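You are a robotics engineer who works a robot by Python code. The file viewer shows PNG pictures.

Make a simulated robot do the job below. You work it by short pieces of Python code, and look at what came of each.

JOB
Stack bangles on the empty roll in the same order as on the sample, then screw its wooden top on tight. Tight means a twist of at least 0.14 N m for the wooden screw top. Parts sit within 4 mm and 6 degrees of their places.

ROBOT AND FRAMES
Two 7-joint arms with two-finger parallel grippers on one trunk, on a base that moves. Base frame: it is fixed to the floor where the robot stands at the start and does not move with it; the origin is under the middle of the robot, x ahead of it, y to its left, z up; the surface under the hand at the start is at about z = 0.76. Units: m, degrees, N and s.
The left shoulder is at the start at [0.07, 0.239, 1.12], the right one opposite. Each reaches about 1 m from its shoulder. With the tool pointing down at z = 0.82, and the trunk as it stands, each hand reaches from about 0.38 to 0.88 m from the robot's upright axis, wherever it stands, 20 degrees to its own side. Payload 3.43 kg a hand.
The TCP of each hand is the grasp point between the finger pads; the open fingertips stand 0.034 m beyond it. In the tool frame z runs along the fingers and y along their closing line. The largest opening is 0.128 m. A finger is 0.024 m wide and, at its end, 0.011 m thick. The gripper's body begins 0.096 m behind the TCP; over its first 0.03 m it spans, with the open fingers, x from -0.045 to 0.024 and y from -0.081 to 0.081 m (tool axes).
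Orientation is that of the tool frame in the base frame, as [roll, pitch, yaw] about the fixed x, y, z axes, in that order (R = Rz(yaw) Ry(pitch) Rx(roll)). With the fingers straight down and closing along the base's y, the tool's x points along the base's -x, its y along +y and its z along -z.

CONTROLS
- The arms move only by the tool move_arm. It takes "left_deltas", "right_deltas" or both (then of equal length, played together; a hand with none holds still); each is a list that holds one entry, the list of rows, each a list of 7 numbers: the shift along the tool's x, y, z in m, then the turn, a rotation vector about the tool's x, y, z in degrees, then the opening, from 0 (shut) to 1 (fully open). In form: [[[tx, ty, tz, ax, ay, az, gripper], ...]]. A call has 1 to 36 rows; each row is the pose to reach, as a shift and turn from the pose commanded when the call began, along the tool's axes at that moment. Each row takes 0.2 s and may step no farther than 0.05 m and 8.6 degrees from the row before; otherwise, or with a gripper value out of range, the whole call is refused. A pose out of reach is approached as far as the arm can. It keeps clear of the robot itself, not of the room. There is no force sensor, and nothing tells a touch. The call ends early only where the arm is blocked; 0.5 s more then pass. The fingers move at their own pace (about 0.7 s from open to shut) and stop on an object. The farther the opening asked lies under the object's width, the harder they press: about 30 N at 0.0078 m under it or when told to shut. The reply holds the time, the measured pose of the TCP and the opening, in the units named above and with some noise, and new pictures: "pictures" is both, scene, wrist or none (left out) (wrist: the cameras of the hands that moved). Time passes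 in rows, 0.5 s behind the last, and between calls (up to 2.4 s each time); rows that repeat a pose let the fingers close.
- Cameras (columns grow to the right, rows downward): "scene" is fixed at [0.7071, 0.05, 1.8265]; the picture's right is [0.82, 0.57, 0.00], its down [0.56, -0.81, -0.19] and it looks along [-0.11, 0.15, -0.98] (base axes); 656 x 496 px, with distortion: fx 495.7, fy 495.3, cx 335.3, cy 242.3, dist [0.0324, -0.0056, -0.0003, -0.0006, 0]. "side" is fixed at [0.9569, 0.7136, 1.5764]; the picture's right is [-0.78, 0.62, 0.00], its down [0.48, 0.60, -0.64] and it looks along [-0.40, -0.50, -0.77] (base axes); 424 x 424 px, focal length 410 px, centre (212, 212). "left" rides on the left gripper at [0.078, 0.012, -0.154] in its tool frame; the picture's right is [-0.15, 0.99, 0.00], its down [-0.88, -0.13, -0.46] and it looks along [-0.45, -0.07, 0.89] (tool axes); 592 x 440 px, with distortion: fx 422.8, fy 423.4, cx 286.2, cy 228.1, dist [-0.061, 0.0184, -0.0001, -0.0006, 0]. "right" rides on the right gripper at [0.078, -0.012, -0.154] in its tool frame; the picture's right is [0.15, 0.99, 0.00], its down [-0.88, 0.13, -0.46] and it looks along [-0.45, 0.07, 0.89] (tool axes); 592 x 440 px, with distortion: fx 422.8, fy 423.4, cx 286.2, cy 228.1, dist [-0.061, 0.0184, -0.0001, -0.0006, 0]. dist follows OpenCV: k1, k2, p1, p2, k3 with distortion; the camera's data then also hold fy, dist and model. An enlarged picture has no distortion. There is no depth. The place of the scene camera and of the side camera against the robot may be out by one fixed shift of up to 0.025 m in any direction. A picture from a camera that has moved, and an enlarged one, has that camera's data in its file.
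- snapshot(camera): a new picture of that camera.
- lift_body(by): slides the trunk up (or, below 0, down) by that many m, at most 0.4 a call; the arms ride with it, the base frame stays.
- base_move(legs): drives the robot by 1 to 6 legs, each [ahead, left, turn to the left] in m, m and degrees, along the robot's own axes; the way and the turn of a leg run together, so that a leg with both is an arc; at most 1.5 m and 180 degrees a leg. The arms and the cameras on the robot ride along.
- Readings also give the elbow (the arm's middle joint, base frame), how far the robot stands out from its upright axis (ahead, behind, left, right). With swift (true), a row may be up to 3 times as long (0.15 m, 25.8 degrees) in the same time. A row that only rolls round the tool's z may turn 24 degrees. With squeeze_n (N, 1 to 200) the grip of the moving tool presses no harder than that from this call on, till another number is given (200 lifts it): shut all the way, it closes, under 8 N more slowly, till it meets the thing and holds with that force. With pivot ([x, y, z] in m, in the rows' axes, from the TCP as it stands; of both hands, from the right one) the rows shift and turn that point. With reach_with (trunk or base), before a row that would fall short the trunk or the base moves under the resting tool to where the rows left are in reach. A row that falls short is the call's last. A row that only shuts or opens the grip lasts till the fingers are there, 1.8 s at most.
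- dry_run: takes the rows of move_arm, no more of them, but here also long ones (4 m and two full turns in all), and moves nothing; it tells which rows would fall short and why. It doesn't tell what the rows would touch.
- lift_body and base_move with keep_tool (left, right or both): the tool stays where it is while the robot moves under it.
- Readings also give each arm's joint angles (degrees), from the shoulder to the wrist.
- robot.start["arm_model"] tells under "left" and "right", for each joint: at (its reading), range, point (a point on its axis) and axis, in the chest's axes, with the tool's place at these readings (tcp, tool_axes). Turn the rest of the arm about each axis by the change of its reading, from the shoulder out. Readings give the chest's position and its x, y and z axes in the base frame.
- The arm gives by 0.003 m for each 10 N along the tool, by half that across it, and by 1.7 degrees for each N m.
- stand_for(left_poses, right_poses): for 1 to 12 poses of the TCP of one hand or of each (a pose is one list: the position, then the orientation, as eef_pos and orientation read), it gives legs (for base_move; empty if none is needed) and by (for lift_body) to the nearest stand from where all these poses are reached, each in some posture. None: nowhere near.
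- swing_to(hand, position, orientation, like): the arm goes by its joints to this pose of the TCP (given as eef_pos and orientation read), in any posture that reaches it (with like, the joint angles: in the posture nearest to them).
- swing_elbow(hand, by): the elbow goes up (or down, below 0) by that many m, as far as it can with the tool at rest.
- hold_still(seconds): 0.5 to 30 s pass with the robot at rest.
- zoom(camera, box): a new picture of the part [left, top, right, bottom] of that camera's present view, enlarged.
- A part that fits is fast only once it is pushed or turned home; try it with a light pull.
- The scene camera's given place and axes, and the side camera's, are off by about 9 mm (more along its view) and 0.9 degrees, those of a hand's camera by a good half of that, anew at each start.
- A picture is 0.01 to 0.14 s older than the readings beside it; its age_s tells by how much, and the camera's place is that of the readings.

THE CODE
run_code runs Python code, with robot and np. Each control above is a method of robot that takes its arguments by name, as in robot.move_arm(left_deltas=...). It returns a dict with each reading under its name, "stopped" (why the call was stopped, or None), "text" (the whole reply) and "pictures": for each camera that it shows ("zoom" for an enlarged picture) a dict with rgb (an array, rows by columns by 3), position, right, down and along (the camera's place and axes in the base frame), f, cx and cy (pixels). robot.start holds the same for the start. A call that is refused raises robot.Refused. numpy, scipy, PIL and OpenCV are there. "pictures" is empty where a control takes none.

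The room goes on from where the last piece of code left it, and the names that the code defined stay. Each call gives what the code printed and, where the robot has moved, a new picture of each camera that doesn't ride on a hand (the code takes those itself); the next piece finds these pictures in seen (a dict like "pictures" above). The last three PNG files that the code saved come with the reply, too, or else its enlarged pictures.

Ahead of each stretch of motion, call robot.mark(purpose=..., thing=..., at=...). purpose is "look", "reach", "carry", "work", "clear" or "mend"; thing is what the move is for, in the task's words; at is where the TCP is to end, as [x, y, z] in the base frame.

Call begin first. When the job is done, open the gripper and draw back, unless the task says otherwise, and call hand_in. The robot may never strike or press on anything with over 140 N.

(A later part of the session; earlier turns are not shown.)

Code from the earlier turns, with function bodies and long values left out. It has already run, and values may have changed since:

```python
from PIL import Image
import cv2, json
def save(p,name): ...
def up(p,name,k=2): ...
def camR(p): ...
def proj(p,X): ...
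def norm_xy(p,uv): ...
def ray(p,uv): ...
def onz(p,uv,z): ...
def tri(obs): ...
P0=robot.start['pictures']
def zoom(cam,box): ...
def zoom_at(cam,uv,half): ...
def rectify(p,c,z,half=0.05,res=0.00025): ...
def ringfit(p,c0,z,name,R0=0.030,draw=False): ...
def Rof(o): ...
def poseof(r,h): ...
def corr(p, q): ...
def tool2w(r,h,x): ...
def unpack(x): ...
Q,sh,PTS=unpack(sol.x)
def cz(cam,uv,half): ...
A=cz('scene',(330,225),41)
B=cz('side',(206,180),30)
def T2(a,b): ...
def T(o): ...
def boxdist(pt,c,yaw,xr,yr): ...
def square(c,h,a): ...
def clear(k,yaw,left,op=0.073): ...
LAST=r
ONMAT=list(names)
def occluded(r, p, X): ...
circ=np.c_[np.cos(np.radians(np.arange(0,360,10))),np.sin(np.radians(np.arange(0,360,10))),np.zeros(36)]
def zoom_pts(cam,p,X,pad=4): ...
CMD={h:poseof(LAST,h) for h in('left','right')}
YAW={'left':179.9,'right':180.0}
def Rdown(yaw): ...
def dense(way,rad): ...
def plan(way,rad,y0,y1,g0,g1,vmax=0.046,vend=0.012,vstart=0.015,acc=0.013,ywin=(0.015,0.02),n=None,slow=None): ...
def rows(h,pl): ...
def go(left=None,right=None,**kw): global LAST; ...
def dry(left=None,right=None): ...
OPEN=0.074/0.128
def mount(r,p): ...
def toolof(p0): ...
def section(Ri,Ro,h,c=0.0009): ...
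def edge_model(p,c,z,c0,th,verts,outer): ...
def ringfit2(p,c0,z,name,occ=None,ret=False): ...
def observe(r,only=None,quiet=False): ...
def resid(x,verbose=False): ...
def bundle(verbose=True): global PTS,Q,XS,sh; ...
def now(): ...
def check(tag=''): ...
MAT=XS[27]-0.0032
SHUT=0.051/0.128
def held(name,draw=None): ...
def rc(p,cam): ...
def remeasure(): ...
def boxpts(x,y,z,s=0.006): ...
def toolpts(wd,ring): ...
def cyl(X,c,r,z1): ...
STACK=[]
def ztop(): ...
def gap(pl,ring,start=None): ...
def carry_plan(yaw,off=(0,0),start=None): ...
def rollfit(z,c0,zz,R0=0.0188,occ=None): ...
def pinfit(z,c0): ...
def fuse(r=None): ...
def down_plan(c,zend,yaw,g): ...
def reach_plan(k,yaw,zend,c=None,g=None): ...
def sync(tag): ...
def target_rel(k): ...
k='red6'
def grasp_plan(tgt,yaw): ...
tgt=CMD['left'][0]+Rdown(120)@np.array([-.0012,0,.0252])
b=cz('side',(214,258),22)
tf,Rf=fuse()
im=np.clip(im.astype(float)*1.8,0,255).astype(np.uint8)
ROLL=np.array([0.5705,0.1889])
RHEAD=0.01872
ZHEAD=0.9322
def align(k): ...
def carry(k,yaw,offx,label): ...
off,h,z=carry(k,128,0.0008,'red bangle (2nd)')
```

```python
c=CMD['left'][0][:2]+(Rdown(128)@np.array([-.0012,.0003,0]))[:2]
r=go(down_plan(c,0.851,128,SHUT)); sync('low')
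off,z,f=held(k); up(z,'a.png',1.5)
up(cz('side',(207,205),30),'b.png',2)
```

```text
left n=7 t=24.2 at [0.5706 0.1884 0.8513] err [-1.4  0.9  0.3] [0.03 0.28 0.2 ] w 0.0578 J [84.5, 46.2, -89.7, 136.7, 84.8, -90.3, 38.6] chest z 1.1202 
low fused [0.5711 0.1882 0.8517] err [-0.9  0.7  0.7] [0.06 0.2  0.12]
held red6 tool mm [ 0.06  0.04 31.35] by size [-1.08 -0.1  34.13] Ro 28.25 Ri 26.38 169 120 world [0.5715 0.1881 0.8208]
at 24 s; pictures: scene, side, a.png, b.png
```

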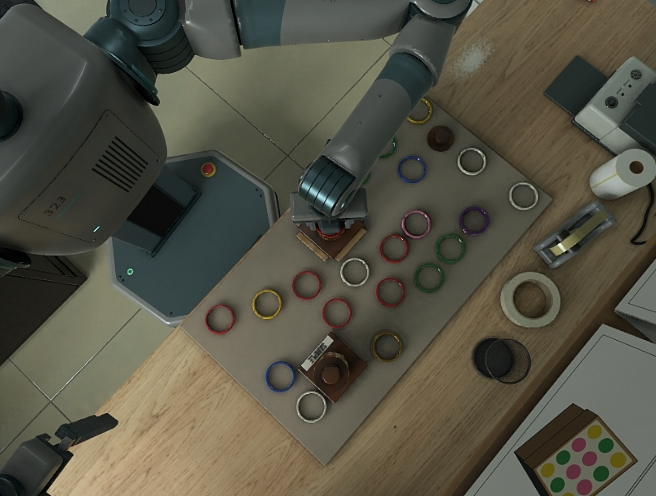

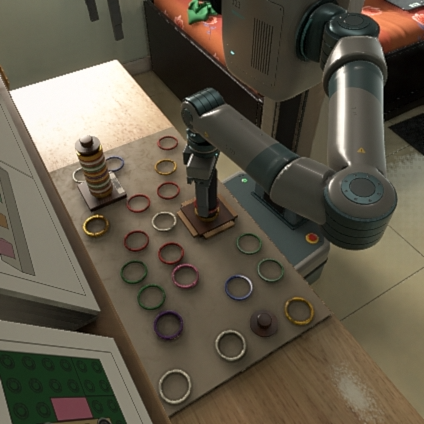

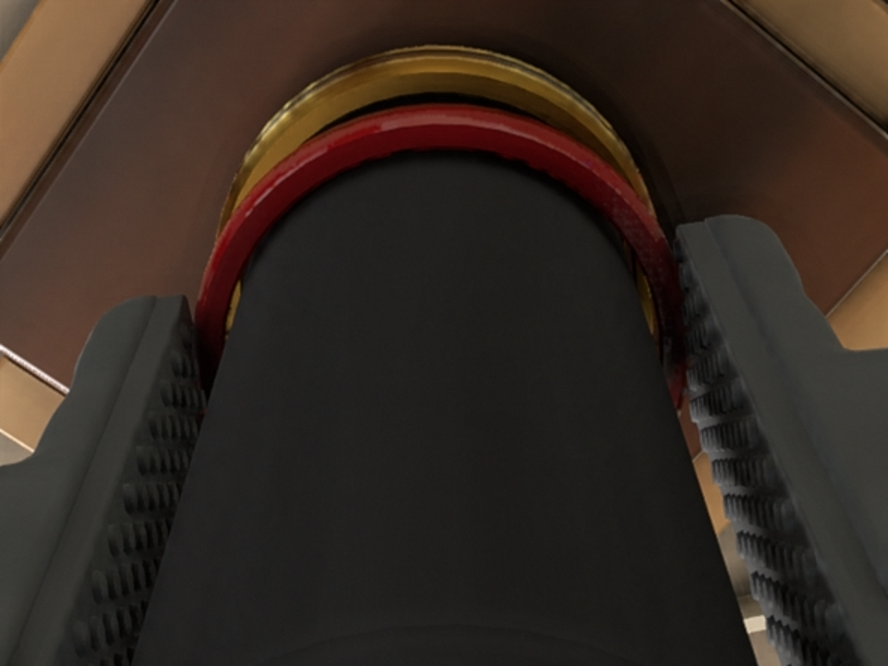

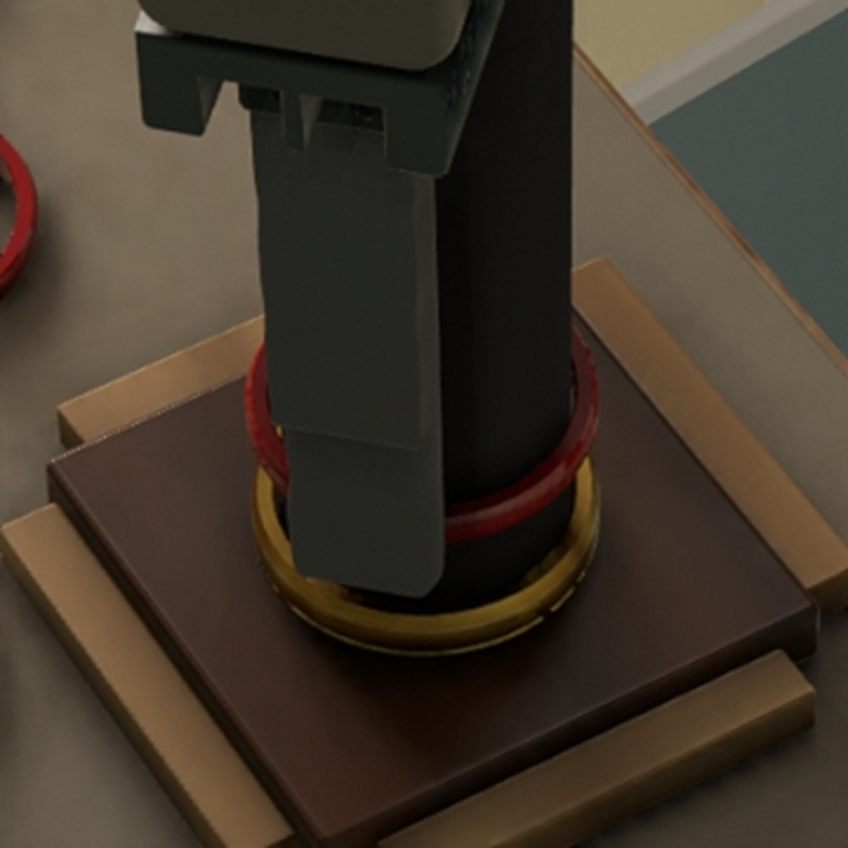

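```python
r=go([(CMD['left'][0],YAW['left'],OPEN)]); STACK.append(k)
ORD=['1st','2nd','3rd']+['%dth'%i for i in range(4,20)]
def label(k): return '%s bangle (%s)'%(k.rstrip('0123456789'),ORD[len(STACK)])
def reach(k,yaw):
    f=clear(k,yaw,ONMAT,0.074)[0]; assert f>0.004,f
    pl=reach_plan(k,yaw,MAT+.034+.022-.002,c=PTS[k][:2]-[-.001,.001]); g=gap(pl,False); print('finger gap %.0f'%(f*1e3),g)
    assert min(g)>=5,g
    robot.mark(purpose='reach',thing=label(k),at=[float(PTS[k][0]),float(PTS[k][1]),0.805])
    r=go(pl); assert not r['stopped']
    tf,Rf=sync('hover '+k); p=observe(r,quiet=True); a,b=target_rel(k); return p,a,b,tf
def grasp(k,a,b,tf):
    hz=0.006 if k[:4] in('gold','purp') else 0.00315
    d=(a[2]+(tf[2]-PTS[k][2]))/2*0.75+(b[2]-0.0015)*0.25   # ring's mid height below the TCP
    xy=(a+b)[:2]/2; dz=d+hz-0.0345+0.0008-(0.001 if hz>.004 else 0)
    assert np.hypot(*xy)<0.006 and 0.012<dz<0.035,(xy,dz)
    tgt=CMD['left'][0]+Rdown(YAW['left'])@np.r_[xy,dz]
    r=go(grasp_plan(tgt,YAW['left'])); sync('grasp '+k); ONMAT.remove(k)
    assert 0.0568<r['left_grip_width']<0.0595,r['left_grip_width']
    return held(k)
def stackpic():
    return cz('side',proj(corr(P0['side'],Q['side']),np.r_[ROLL,max(0.81,(ztop()+.79)/2)]),35)
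k='white3'; p,a,b,tf=reach(k,140); save(p,'a.png'); up(stackpic(),'b.png',1.5)
```

```text
left n=1 t=25.1 at [0.5704 0.1885 0.8508] err [-1.6  1.  -0.2] [0.11 0.34 0.2 ] w 0.0739 J [84.5, 46.2, -89.7, 136.7, 84.8, -90.3, 38.6] chest z 1.1202 
finger gap 26 [9, 12, 12, 15, 22, 29, 59, 99, 141, 183, 217, 239, 233, 228, 226, 226]
left n=16 t=29.5 at [0.7386 0.48   0.8247] err [-0.8  2.8  0.4] [ 0.15 -0.13 -0.1 ] w 0.0739 J [81.9, 65.5, -87.1, 94.7, 86.0, -85.7, -10.7] chest z 1.1178 
hover white3 fused [0.7386 0.4795 0.8253] err [-0.8  2.3  1. ] [ 0.19 -0.12 -0.14]
rel white3 [-0.2 -1.1 52.6] by size [ 0.1 -1.1 51.8]
at 29 s; pictures: scene, side, a.png, b.png
```

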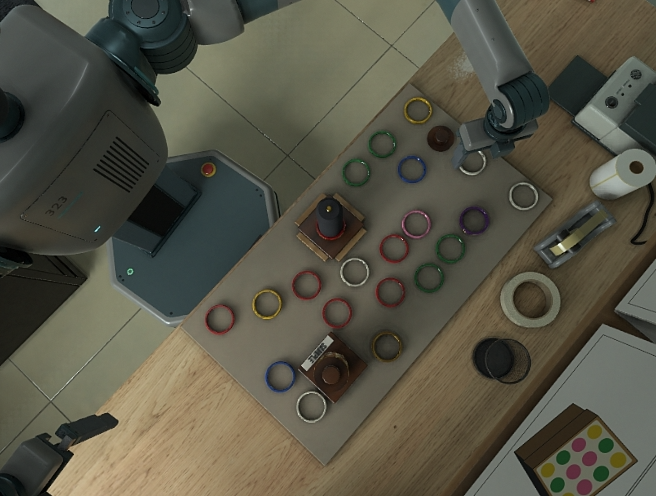

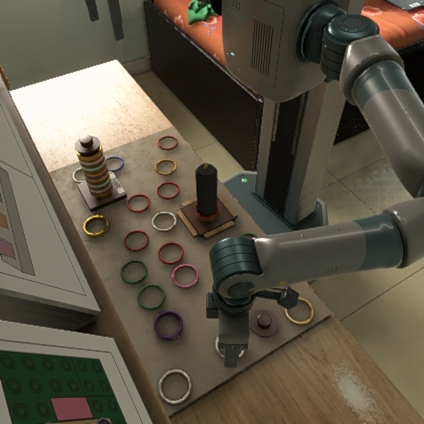

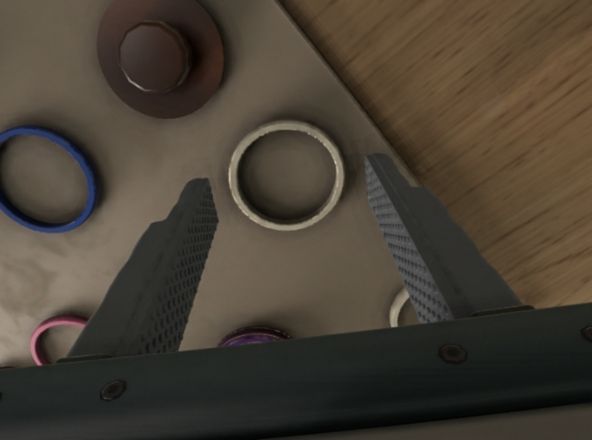

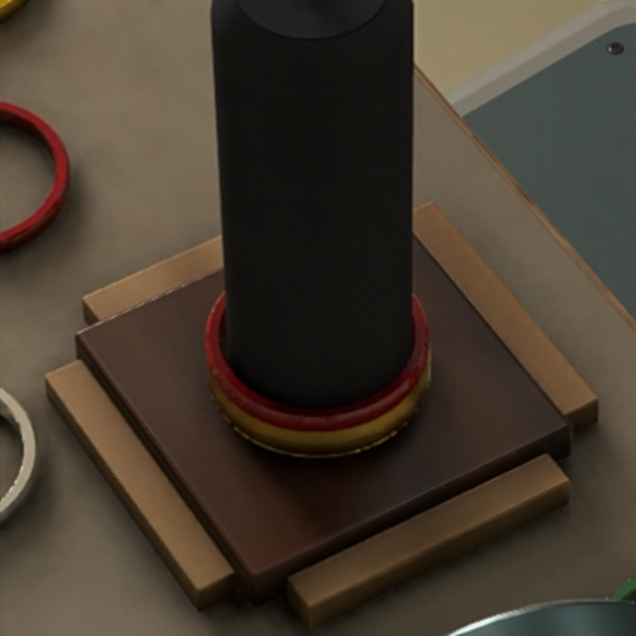

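```python
off,z,f=grasp(k,a,b,tf); off0=off; up(z,'a.png',1.2)
off,h,z=carry(k,130,off0[0]-0.001+0.0015,label(k)); up(z,'b.png',1.2)
up(cz('side',(206,175),30),'c.png',1.5)
```

```text
left n=4 t=31.7 at [0.7375 0.4772 0.8058] err [-1.2  0.9  2.7] [-0.   0.   0.2] w 0.0590 J [79.9, 65.2, -87.3, 94.4, 85.2, -83.7, -10.4] chest z 1.1178 
grasp white3 fused [0.7383 0.4771 0.8061] err [-0.4  0.8  3. ] [ 0.04 -0.06  0.14]
held white3 tool mm [ 1.57  0.13 31.35] by size [ 1.01  0.07 32.75] Ro 29.51 Ri 25.52 244 227 world [0.7381 0.4782 0.775 ]
[225, 225, 230, 238, 221, 186, 145, 105, 66, 38, 23, 20, 19, 9]
left n=14 t=35.7 at [0.5722 0.1886 0.9783] err [0.4 1.3 2.3] [0.22 0.05 0.2 ] w 0.0588 J [98.5, 45.7, -81.5, 134.7, 104.5, -96.3, 40.5] chest z 1.1183 
roll white3 fused [0.5729 0.1883 0.9779] err [1.1 1.  1.9] [0.21 0.01 0.21]
held white3 tool mm [ 1.58  0.06 31.35] by size [ 0.88 -0.03 33.1 ] Ro 29.57 Ri 25.36 188 172 world [0.5727 0.1893 0.9461]
head tool [ 2.01 -1.5  45.28] by size [ 1.69 -1.54 46.13] 180 pin [ 1.9 -1.5 39.6]
at 36 s; pictures: scene, side, a.png, b.png, c.png
```

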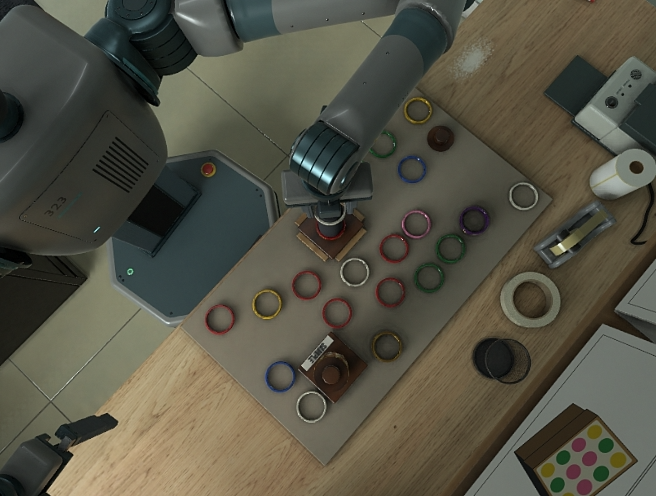

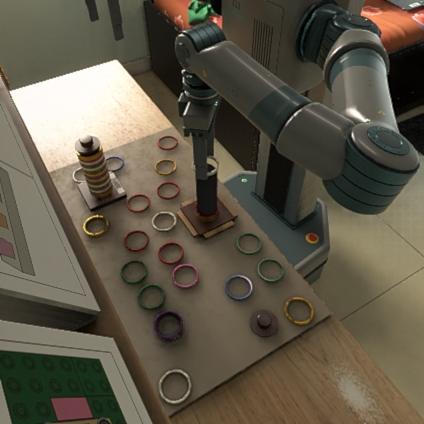

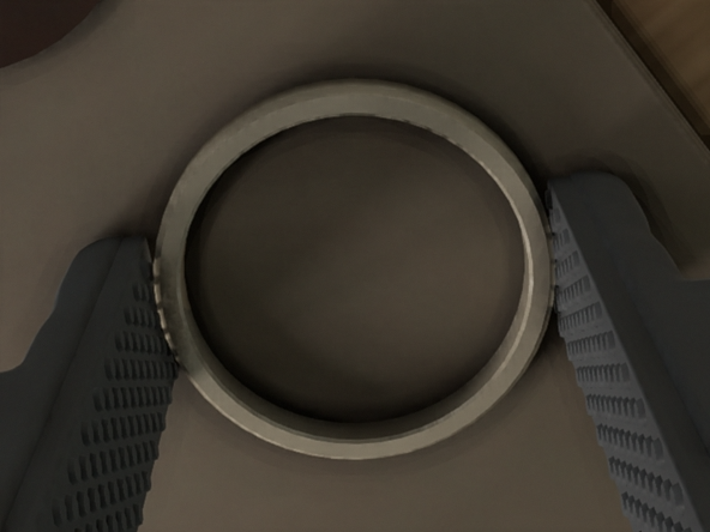

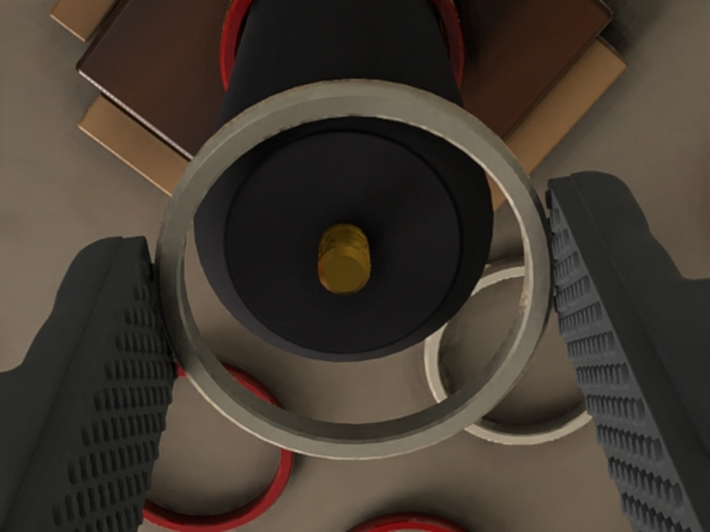

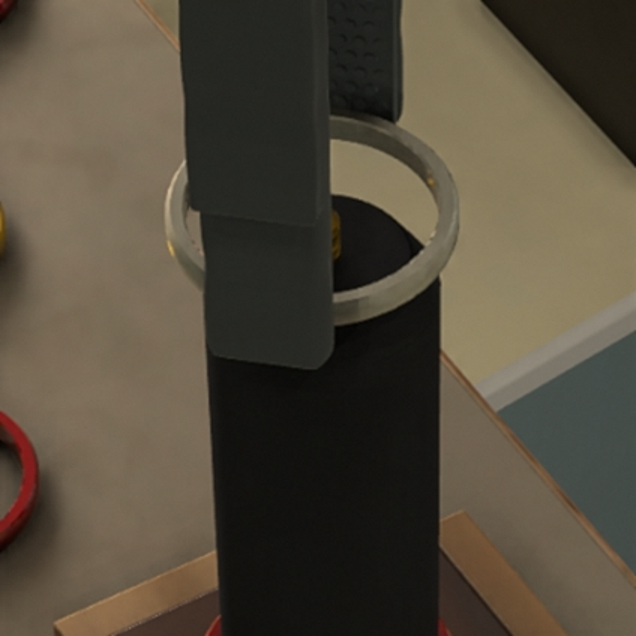

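```python
def lower(k,off,h,release=True):
    y=YAW['left']; R=Rdown(y); ring=np.array([off[0]-0.0013,0.00005,0])
    true=ROLL-(R@np.r_[h[:2],0])[:2]; eh=true-CMD['left'][0][:2]; want=ROLL-(R@ring)[:2]
    assert np.linalg.norm(want-true)<0.006 and abs(ring[0])<0.003,(want-true,ring)
    ez=(ZHEAD+h[2])-CMD['left'][0][2]
    zend=max(0.8555,ztop()+0.0365+0.0015)-max(min(ez,0.002),-0.003)
    print('hover err',(eh*1e3).round(1),'%.1f'%(ez*1e3),'fix',((want-true)*1e3).round(1),'zend %.4f'%zend)
    pl=down_plan(want,zend,y,SHUT); z0=CMD['left'][0][2]
    pl=[(np.r_[want-eh*(0.9-0.35*min(1,(z0-p[2])/0.1)),p[2]],y,g) for p,y,g in pl]
    if release: pl+=[(pl[-1][0],y,OPEN)]
    r=go(pl); assert not r['stopped']; sync('low')
    if release: STACK.append(k)
    return r
r=lower(k,off,h,release=False)
off,z,f=held(k); up(z,'a.png',1.2); up(cz('side',(207,205),30),'b.png',1.5)
```

```text
hover err [1.  1.2] 2.0 fix [-2.2  0.2] zend 0.8535
left n=7 t=37.5 at [0.5706 0.1893 0.8556] err [0.5 1.3 2.1] [0.22 0.05 0.2 ] w 0.0588 J [85.0, 46.4, -88.9, 137.1, 85.7, -91.0, 41.0] chest z 1.1183 
low fused [0.5704 0.1897 0.8563] err [0.3 1.7 2.8] [0.25 0.07 0.21]
held white3 tool mm [ 1.73  0.16 31.36] by size [ 1.09  0.08 32.95] Ro 29.49 Ri 25.49 130 115 world [0.5692 0.1916 0.8256]
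at 38 s; pictures: scene, side, a.png, b.png
```

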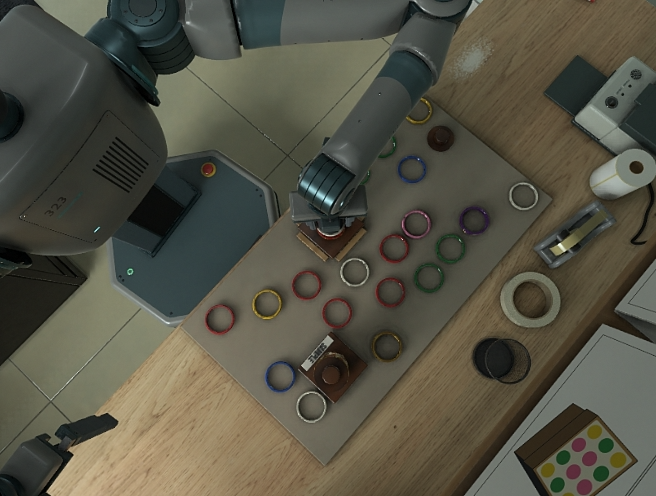

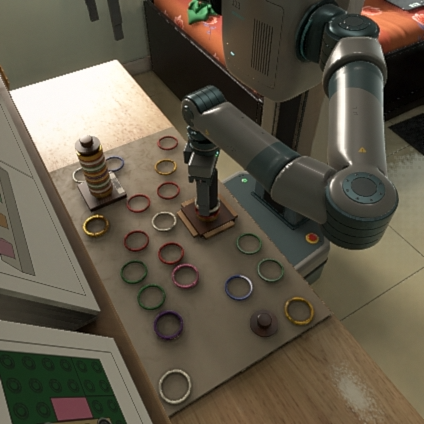

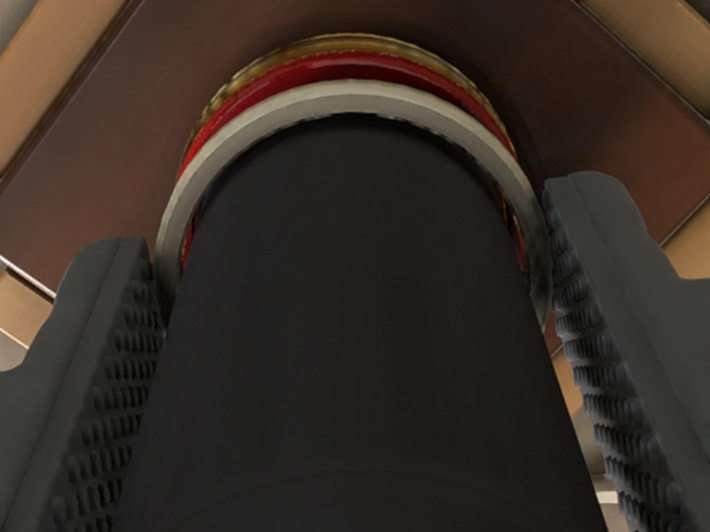

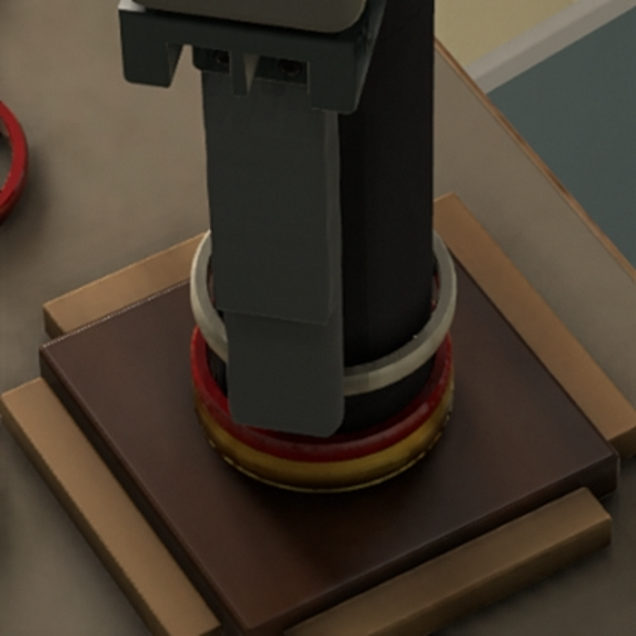

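```python
r=go([(CMD['left'][0],YAW['left'],OPEN)]); STACK.append(k)
def rollnow():
    out=[]
    for cam,half in(('scene',41),('side',35)):
        z=cz(cam,proj(corr(P0[cam],Q[cam]),np.r_[ROLL,ZHEAD]),half)
        try:
            X,R_,n=rollfit(z,ROLL,ZHEAD); 
            if n>(150 if cam=='scene' else 110) and abs(R_-.0187)<.0005: out.append(X[:2]-REF[cam])
        except Exception as e: pass
    return out
REF={'scene':rollfit(rc(A,'scene'),ROLL,ZHEAD)[0][:2]-ROLL,'side':rollfit(rc(B,'side'),ROLL,ZHEAD)[0][:2]-ROLL}
def update_roll():
    global ROLL
    o=rollnow()
    if o: ROLL=np.mean(o,0)
    print('roll',o)
def lower(k,off,h,release=True):
    y=YAW['left']; R=Rdown(y); ring=np.array([off[0]-0.0011,0.00005,0])
    true=ROLL-(R@np.r_[h[:2],0])[:2]; eh=true-CMD['left'][0][:2]; want=ROLL-(R@ring)[:2]
    assert np.linalg.norm(want-true)<0.006 and abs(ring[0])<0.003,(want-true,ring)
    ez=(ZHEAD+h[2])-CMD['left'][0][2]
    R1=Rdown(128)[:2,:2]; et=R1.T@eh; el=R1@np.array([.4*et[0]+.00045,.85*et[1]])
    zend=max(0.8555,ztop()+0.0365+0.0015)-max(min(ez,0.002),-0.003)
    print('hover err',(eh*1e3).round(1),'%.1f'%(ez*1e3),'fix',((want-true)*1e3).round(1),'low err guess',(el*1e3).round(1),'zend %.4f'%zend)
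    pl=down_plan(want,zend,y,SHUT); z0=CMD['left'][0][2]
    pl=[(np.r_[want-(eh+(el-eh)*min(1,0.2+(z0-p[2])/0.08)),p[2]],y,g) for p,y,g in pl]
    if release: pl+=[(pl[-1][0],y,OPEN)]
    r=go(pl); assert not r['stopped']; sync('low')
    if release: STACK.append(k)
    return r
def grasp(k,a,b,tf):
    hz=0.006 if k[:4] in('gold','purp') else 0.00315
    d=(a[2]+(tf[2]-PTS[k][2]))/2*0.75+(b[2]-0.001)*0.25
    xy=(a+b)[:2]/2; dz=d+hz-0.0349-(0.001 if hz>.004 else 0)
    assert np.hypot(*xy)<0.006 and 0.012<dz<0.035,(xy,dz)
    tgt=CMD['left'][0]+Rdown(YAW['left'])@np.r_[xy,dz]
    r=go(grasp_plan(tgt,YAW['left'])); sync('grasp '+k); ONMAT.remove(k)
    assert 0.0568<r['left_grip_width']<0.0597,r['left_grip_width']
    return held(k)
k='red5'; p,a,b,tf=reach(k,118); update_roll(); s1=stackpic()
off,z,f=grasp(k,a,b,tf); up(z,'a.png',1.2); up(s1,'b.png',1.5)
```

```text
left n=1 t=38.1 at [0.5698 0.1894 0.8556] err [-0.3  1.4  2.1] [0.29 0.12 0.2 ] w 0.0740 J [84.9, 46.4, -89.0, 137.1, 85.6, -91.0, 40.8] chest z 1.1183 
finger gap 15 [11, 12, 12, 17, 22, 24, 44, 59, 57, 54, 40, 34, 32]
left n=13 t=41.3 at [0.7045 0.2255 0.8244] err [-2.3  1.1  0.1] [-0.09 -0.05 -0.  ] w 0.0740 J [83.0, 45.8, -88.8, 112.9, 83.9, -88.2, 5.2] chest z 1.113 
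hover red5 fused [0.7046 0.2254 0.8248] err [-2.3  1.   0.4] [-0.08 -0.06 -0.03]
rel red5 [ 0.6  1.2 51.7] by size [ 0.1  1.2 53. ]
roll [array([0.5699, 0.1897])]
left n=4 t=43.8 at [0.7067 0.2257 0.8061] err [-1.   0.4  1.7] [0. 0. 0.] w 0.0576 J [81.3, 45.8, -89.4, 112.1, 82.1, -87.0, 4.6] chest z 1.113 
grasp red5 fused [0.7063 0.2265 0.8062] err [-1.4  1.1  1.8] [ 0.02 -0.02  0.01]
held red5 tool mm [ 0.08  0.08 31.35] by size [-1.14 -0.06 34.33] Ro 28.99 Ri 25.58 243 229 world [0.706  0.2274 0.7749]
at 44 s; pictures: scene, side, a.png, b.png
```

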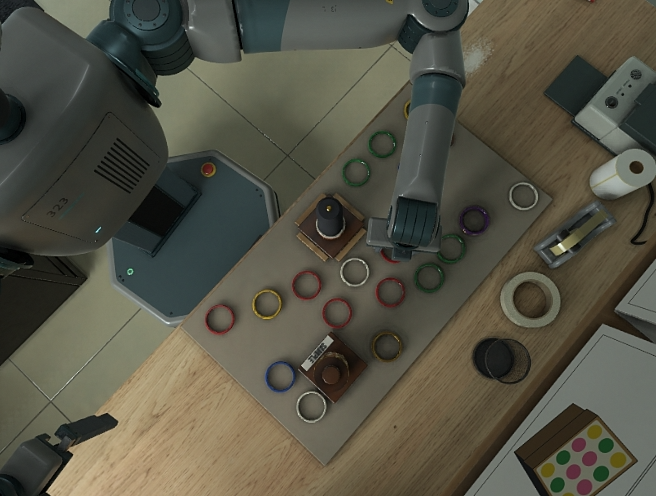

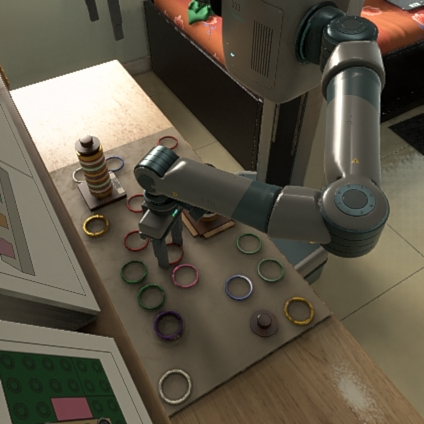

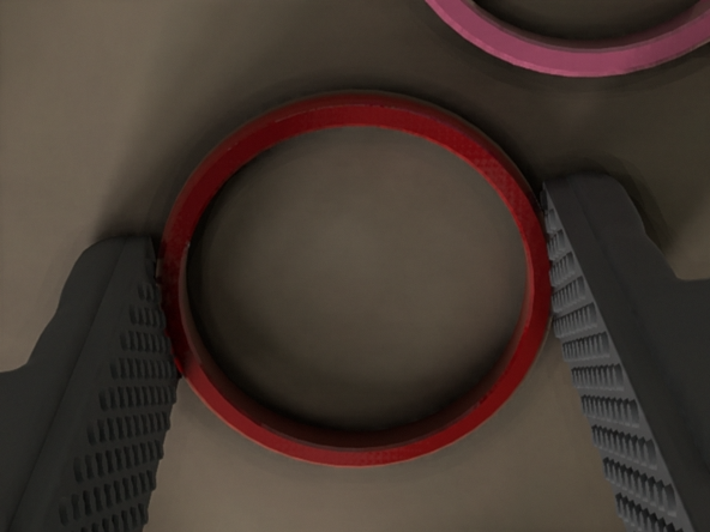

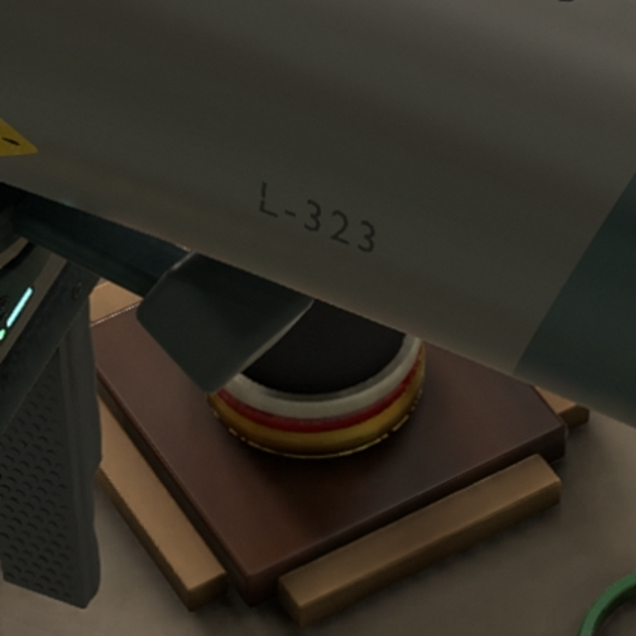

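```python
tf,Rf=fuse(); ps=corr(P0['side'],Q['side'])
b=cz('side',proj(ps,np.r_[tf[:2],0.775]),20); K=3
im=cv2.resize(b['rgb'],None,fx=K,fy=K,interpolation=cv2.INTER_CUBIC); im=np.clip(im.astype(float)*2.2,0,255).astype(np.uint8)
Image.fromarray(im).save('a.png')
def dot(X,col): 
    uv=proj(b,X)*K+(K-1)/2; cv2.circle(im,tuple(int(round(v)) for v in uv),2,col,-1)
for X in [(.012,.029,.034),(-.012,.029,.034),(.012,.040,.034),(-.012,.040,.034),(.012,-.029,.034),(-.012,-.029,.034),(.012,-.029,.028),(-.012,-.029,.028)]: dot(tf+Rf@np.array(X),(0,255,0))
cw=tf+Rf@np.array([-.0005,0,0]); 
for X in circ: dot(np.r_[cw[:2],0.7767]+X*.0286,(0,255,255)); dot(np.r_[cw[:2],0.7704]+X*.0286,(255,255,0))
Image.fromarray(im).save('b.png')
```

```text
at 44 s; pictures: a.png, b.png
```

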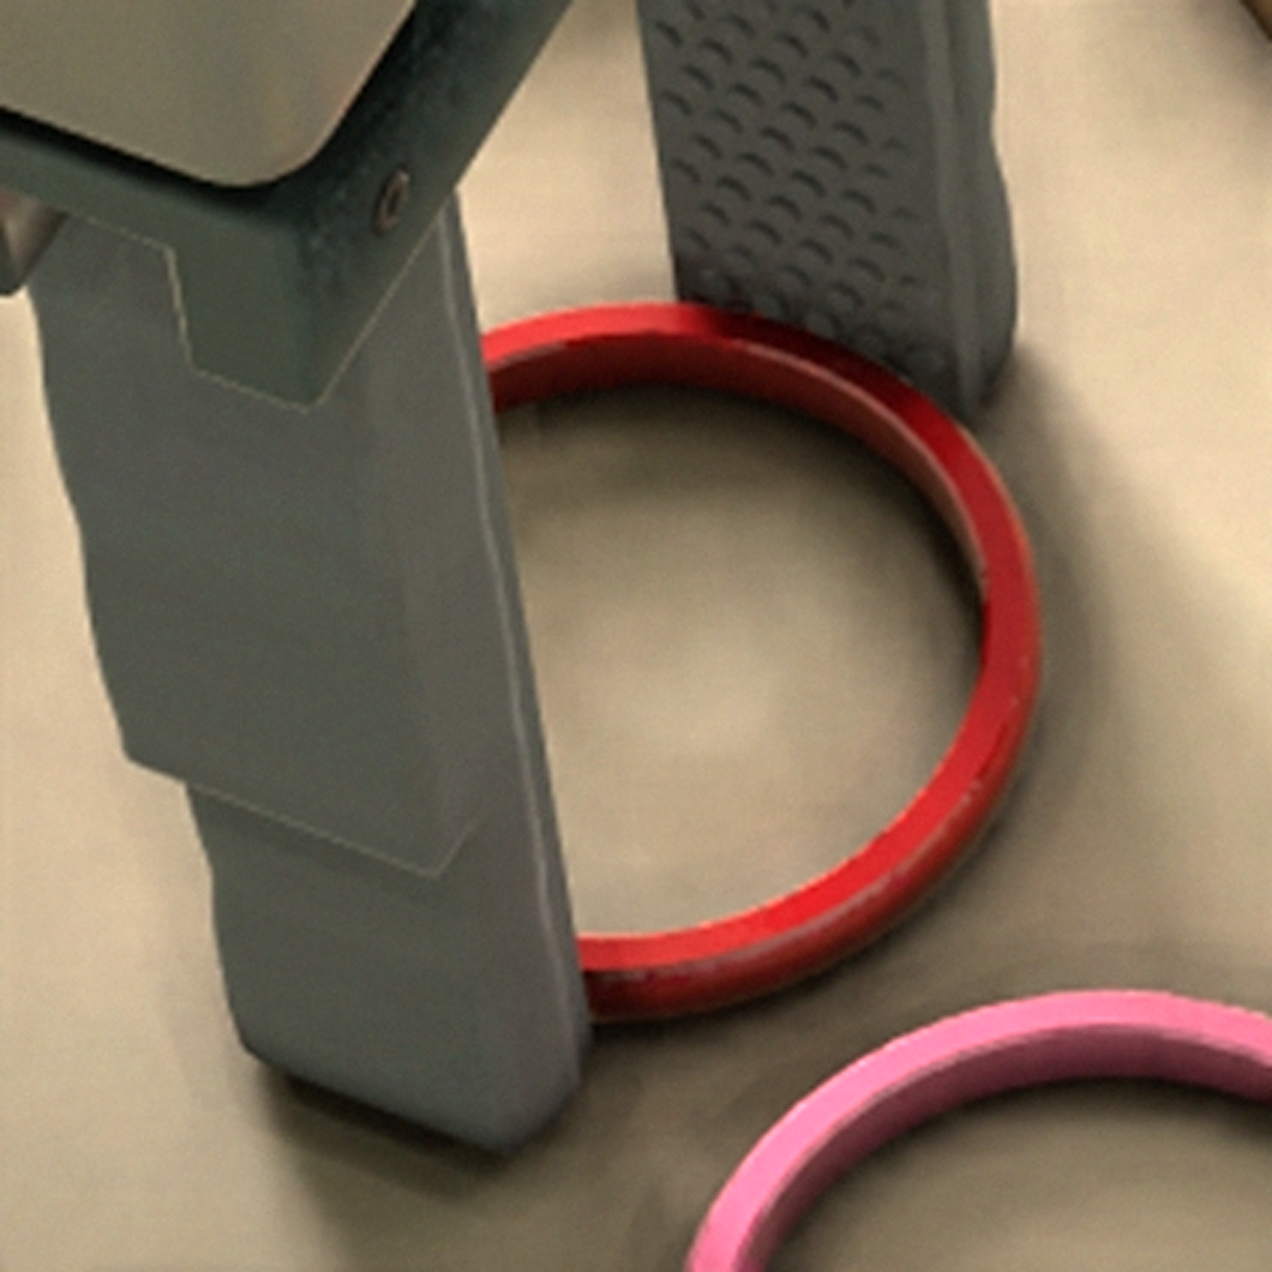

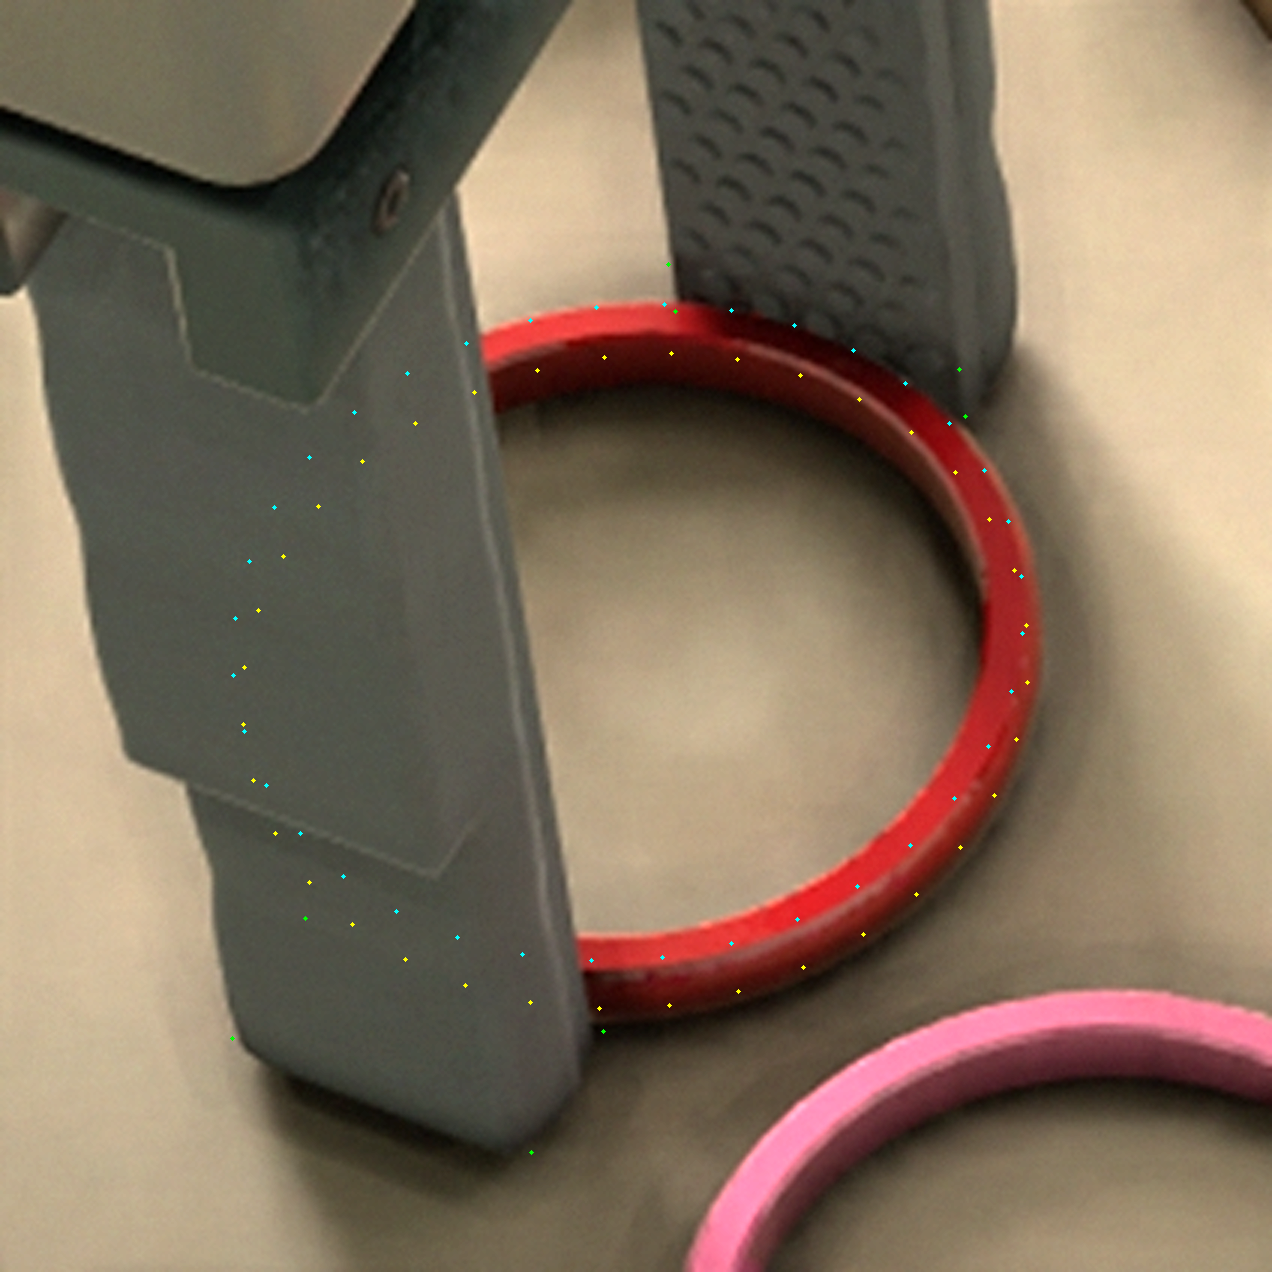

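```python
def montage(ims,name,hh=330,cols=4):
    ims=[cv2.resize(i['rgb'],(int(i['rgb'].shape[1]*hh/i['rgb'].shape[0]),hh),interpolation=cv2.INTER_AREA) for i in ims]
    R_=[np.hstack(ims[i:i+cols]) for i in range(0,len(ims),cols)]; W=max(x.shape[1] for x in R_)
    Image.fromarray(np.vstack([np.pad(x,((0,0),(0,W-x.shape[1]),(0,0))) for x in R_])).save(name)
HELD=(k,off)
def place(yaw):
    k,off0=HELD
    off,h,z=carry(k,yaw,off0[0]-0.0011+0.0005,label(k)); s=cz('side',(206,175),30)
    assert abs(off[0]-off0[0])<0.0012 and LAST['left_grip_width']>0.0565,(off,off0)
    lower(k,off,h); return [z,s]
def fetch(k,yaw):
    global HELD
    p,a,b,tf=reach(k,yaw); update_roll(); s1=stackpic()
    off,z,f=grasp(k,a,b,tf); HELD=(k,off); return [s1,z]
ims=place(126); ims+=fetch('green1',130); montage(ims,'a.png',400,2)
```

```text
[34, 37, 57, 65, 66, 40, 23, 20, 18, 10]
left n=10 t=46.3 at [0.5682 0.191  0.9797] err [-1.4  0.9  3.7] [-0.   0.   0.1] w 0.0576 J [99.0, 46.0, -80.0, 135.1, 106.0, -97.0, 36.8] chest z 1.1105 
roll red5 fused [0.5684 0.1906 0.9801] err [-1.2  0.5  4.1] [ 0.05 -0.08  0.09]
held red5 tool mm [-0.19  0.18 31.35] by size [-1.4   0.04 34.31] Ro 28.94 Ri 25.64 244 170 world [0.569  0.1902 0.9491]
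head tool [-2.18  0.74 48.28] by size [-2.01  0.76 47.83] 180 pin [-2.3  0.8 42.6]
hover err [-1.5  0.8] 4.2 fix [ 1.  -0.2] low err guess [-1.1  0.5] zend 0.8535
left n=8 t=48.3 at [0.5679 0.1915 0.8544] err [-2.3  1.3  0.9] [0.1 0.2 0.1] w 0.0736 J [85.2, 46.8, -88.6, 137.4, 86.2, -91.0, 36.7] chest z 1.1126 
low fused [0.5685 0.1916 0.8545] err [-1.8  1.4  1. ] [0.13 0.15 0.1 ]
finger gap 17 [11, 12, 12, 16, 29, 43, 70, 105, 131, 143, 137, 130, 127, 127]
left n=14 t=52.4 at [0.5564 0.4011 0.827 ] err [-2.7  0.1  2.7] [-0.14  0.01 -0.  ] w 0.0736 J [83.3, 79.3, -91.6, 132.9, 83.5, -84.7, 4.1] chest z 1.1112 
hover green1 fused [0.5575 0.4011 0.8275] err [-1.7  0.1  3.1] [-0.14 -0.04  0.06]
rel green1 [ 0.5  0.9 54.5] by size [ 0.3  0.8 54.9]
roll [array([0.5699, 0.1897]), array([0.57  , 0.1898])]
left n=4 t=54.5 at [0.5585 0.4021 0.8067] err [-1.   0.2  4.8] [-0.  0.  0.] w 0.0581 J [80.7, 78.8, -92.7, 132.2, 80.7, -82.5, 4.2] chest z 1.1114 
grasp green1 fused [0.5585 0.4018 0.8069] err [-1.  -0.1  5.1] [ 0.04 -0.04  0.02]
held green1 tool mm [ 1.47  0.16 31.35] by size [ 0.28  0.02 34.33] Ro 28.98 Ri 25.59 245 228 world [0.5577 0.4029 0.7758]
at 55 s; pictures: scene, side, a.png
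```

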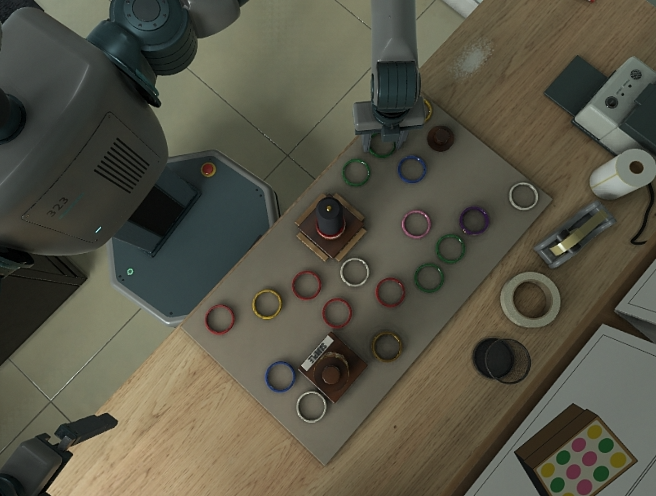

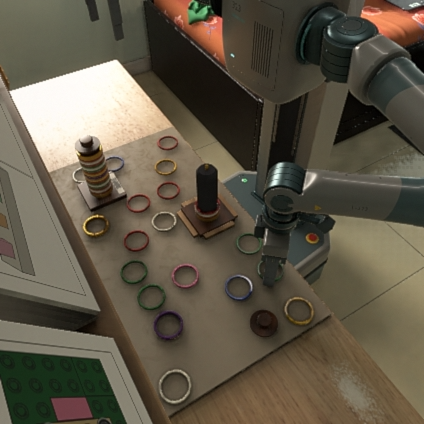

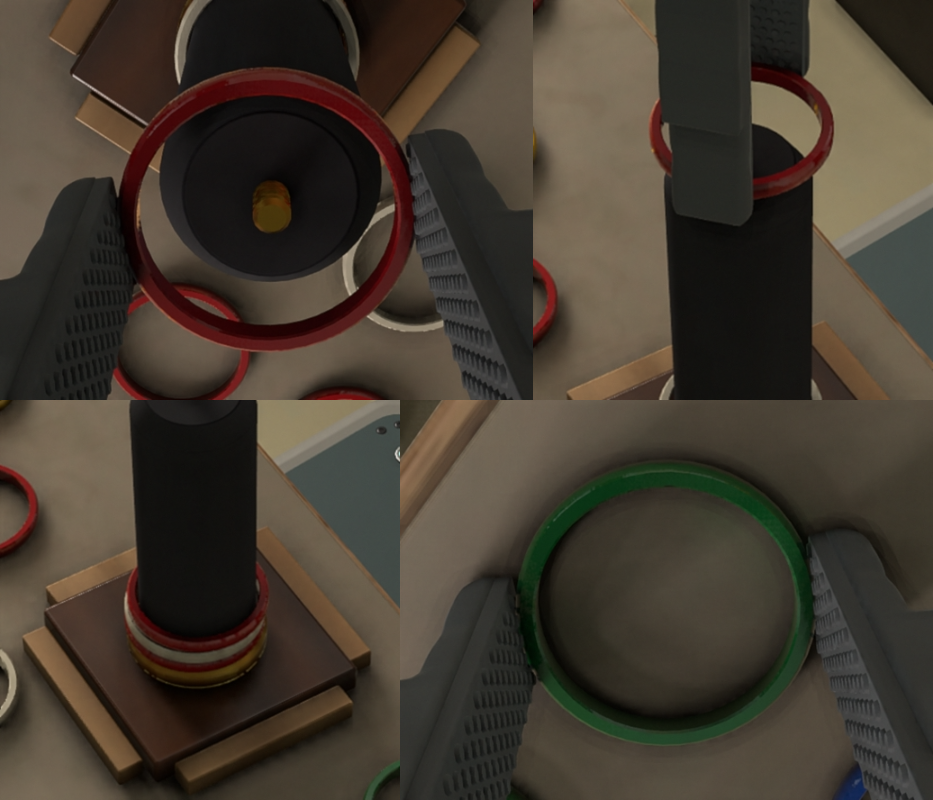

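```python
def grasp(k,a,b,tf):
    hz=0.006 if k[:4] in('gold','purp') else 0.00315
    d=(a[2]+(tf[2]-PTS[k][2]))/2*0.6+(b[2]-0.001)*0.4
    xy=(a+b)[:2]/2; dz=d+hz-0.0357-(0.001 if hz>.004 else 0)
    assert np.hypot(*xy)<0.006 and 0.012<dz<0.035,(xy,dz)
    tgt=CMD['left'][0]+Rdown(YAW['left'])@np.r_[xy,dz]
    r=go(grasp_plan(tgt,YAW['left'])); sync('grasp '+k); ONMAT.remove(k)
    assert 0.0568<r['left_grip_width']<0.0597,r['left_grip_width']
    return held(k)
ims=place(150); ims+=fetch('white2',190); montage(ims,'a.png',400,2)
```

```text
[127, 127, 135, 140, 119, 80, 45, 26, 20, 18, 9]
left n=11 t=57.2 at [0.5676 0.1896 0.975 ] err [-3.1  0.3 -1. ] [ 0.04 -0.14  0.  ] w 0.0579 J [99.7, 46.0, -81.9, 135.3, 105.1, -95.7, 60.7] chest z 1.1111 
roll green1 fused [0.5683 0.1898 0.9753] err [-2.4  0.5 -0.7] [ 0.09 -0.17 -0.02]
held green1 tool mm [ 1.32  0.01 31.35] by size [ 0.52 -0.09 33.33] Ro 28.98 Ri 25.89 244 174 world [0.568  0.1907 0.9443]
head tool [-0.48  0.87 43.49] by size [-0.46  0.87 43.42] 180 pin [-0.7  0.9 37.8]
hover err [-1.6 -0.1] -0.4 fix [1.  0.4] low err guess [-1.4 -0. ] zend 0.8559
left n=8 t=59.1 at [0.5728 0.1882 0.8565] err [ 1.3 -1.4  0.6] [ 0.05  0.09 -0.  ] w 0.0738 J [86.3, 46.3, -89.3, 136.8, 86.7, -90.6, 60.5] chest z 1.1111 
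low fused [0.5733 0.1884 0.8565] err [ 1.8 -1.3  0.7] [ 0.09  0.01 -0.06]
finger gap 13 [9, 12, 12, 18, 37, 49, 57, 53, 50, 45, 39, 37]
left n=12 t=62.4 at [0.6689 0.1356 0.8271] err [ 2.  -1.6  2.8] [-0.12  0.08 -0.1 ] w 0.0738 J [86.7, 36.1, -94.2, 117.4, 84.7, -85.8, 91.8] chest z 1.1136 
hover white2 fused [0.6693 0.1361 0.8266] err [ 2.4 -1.1  2.3] [-0.01  0.08 -0.04]
rel white2 [ 2.8  3.3 52.8] by size [ 3.   3.3 52.4]
roll [array([0.5702, 0.1892])]
left n=4 t=64.7 at [0.6636 0.1418 0.8064] err [0.1 1.9 1.9] [ 0.16  0.23 -0.  ] w 0.0594 J [84.9, 36.6, -95.1, 117.9, 82.6, -84.9, 91.9] chest z 1.1136 
grasp white2 fused [0.6641 0.141  0.8064] err [0.6 1.  2. ] [ 0.21  0.27 -0.04]
held white2 tool mm [-0.66  0.13 31.35] by size [-1.57  0.02 33.55] Ro 29.35 Ri 25.45 244 239 world [0.6651 0.1405 0.7751]
at 65 s; pictures: scene, side, a.png
```

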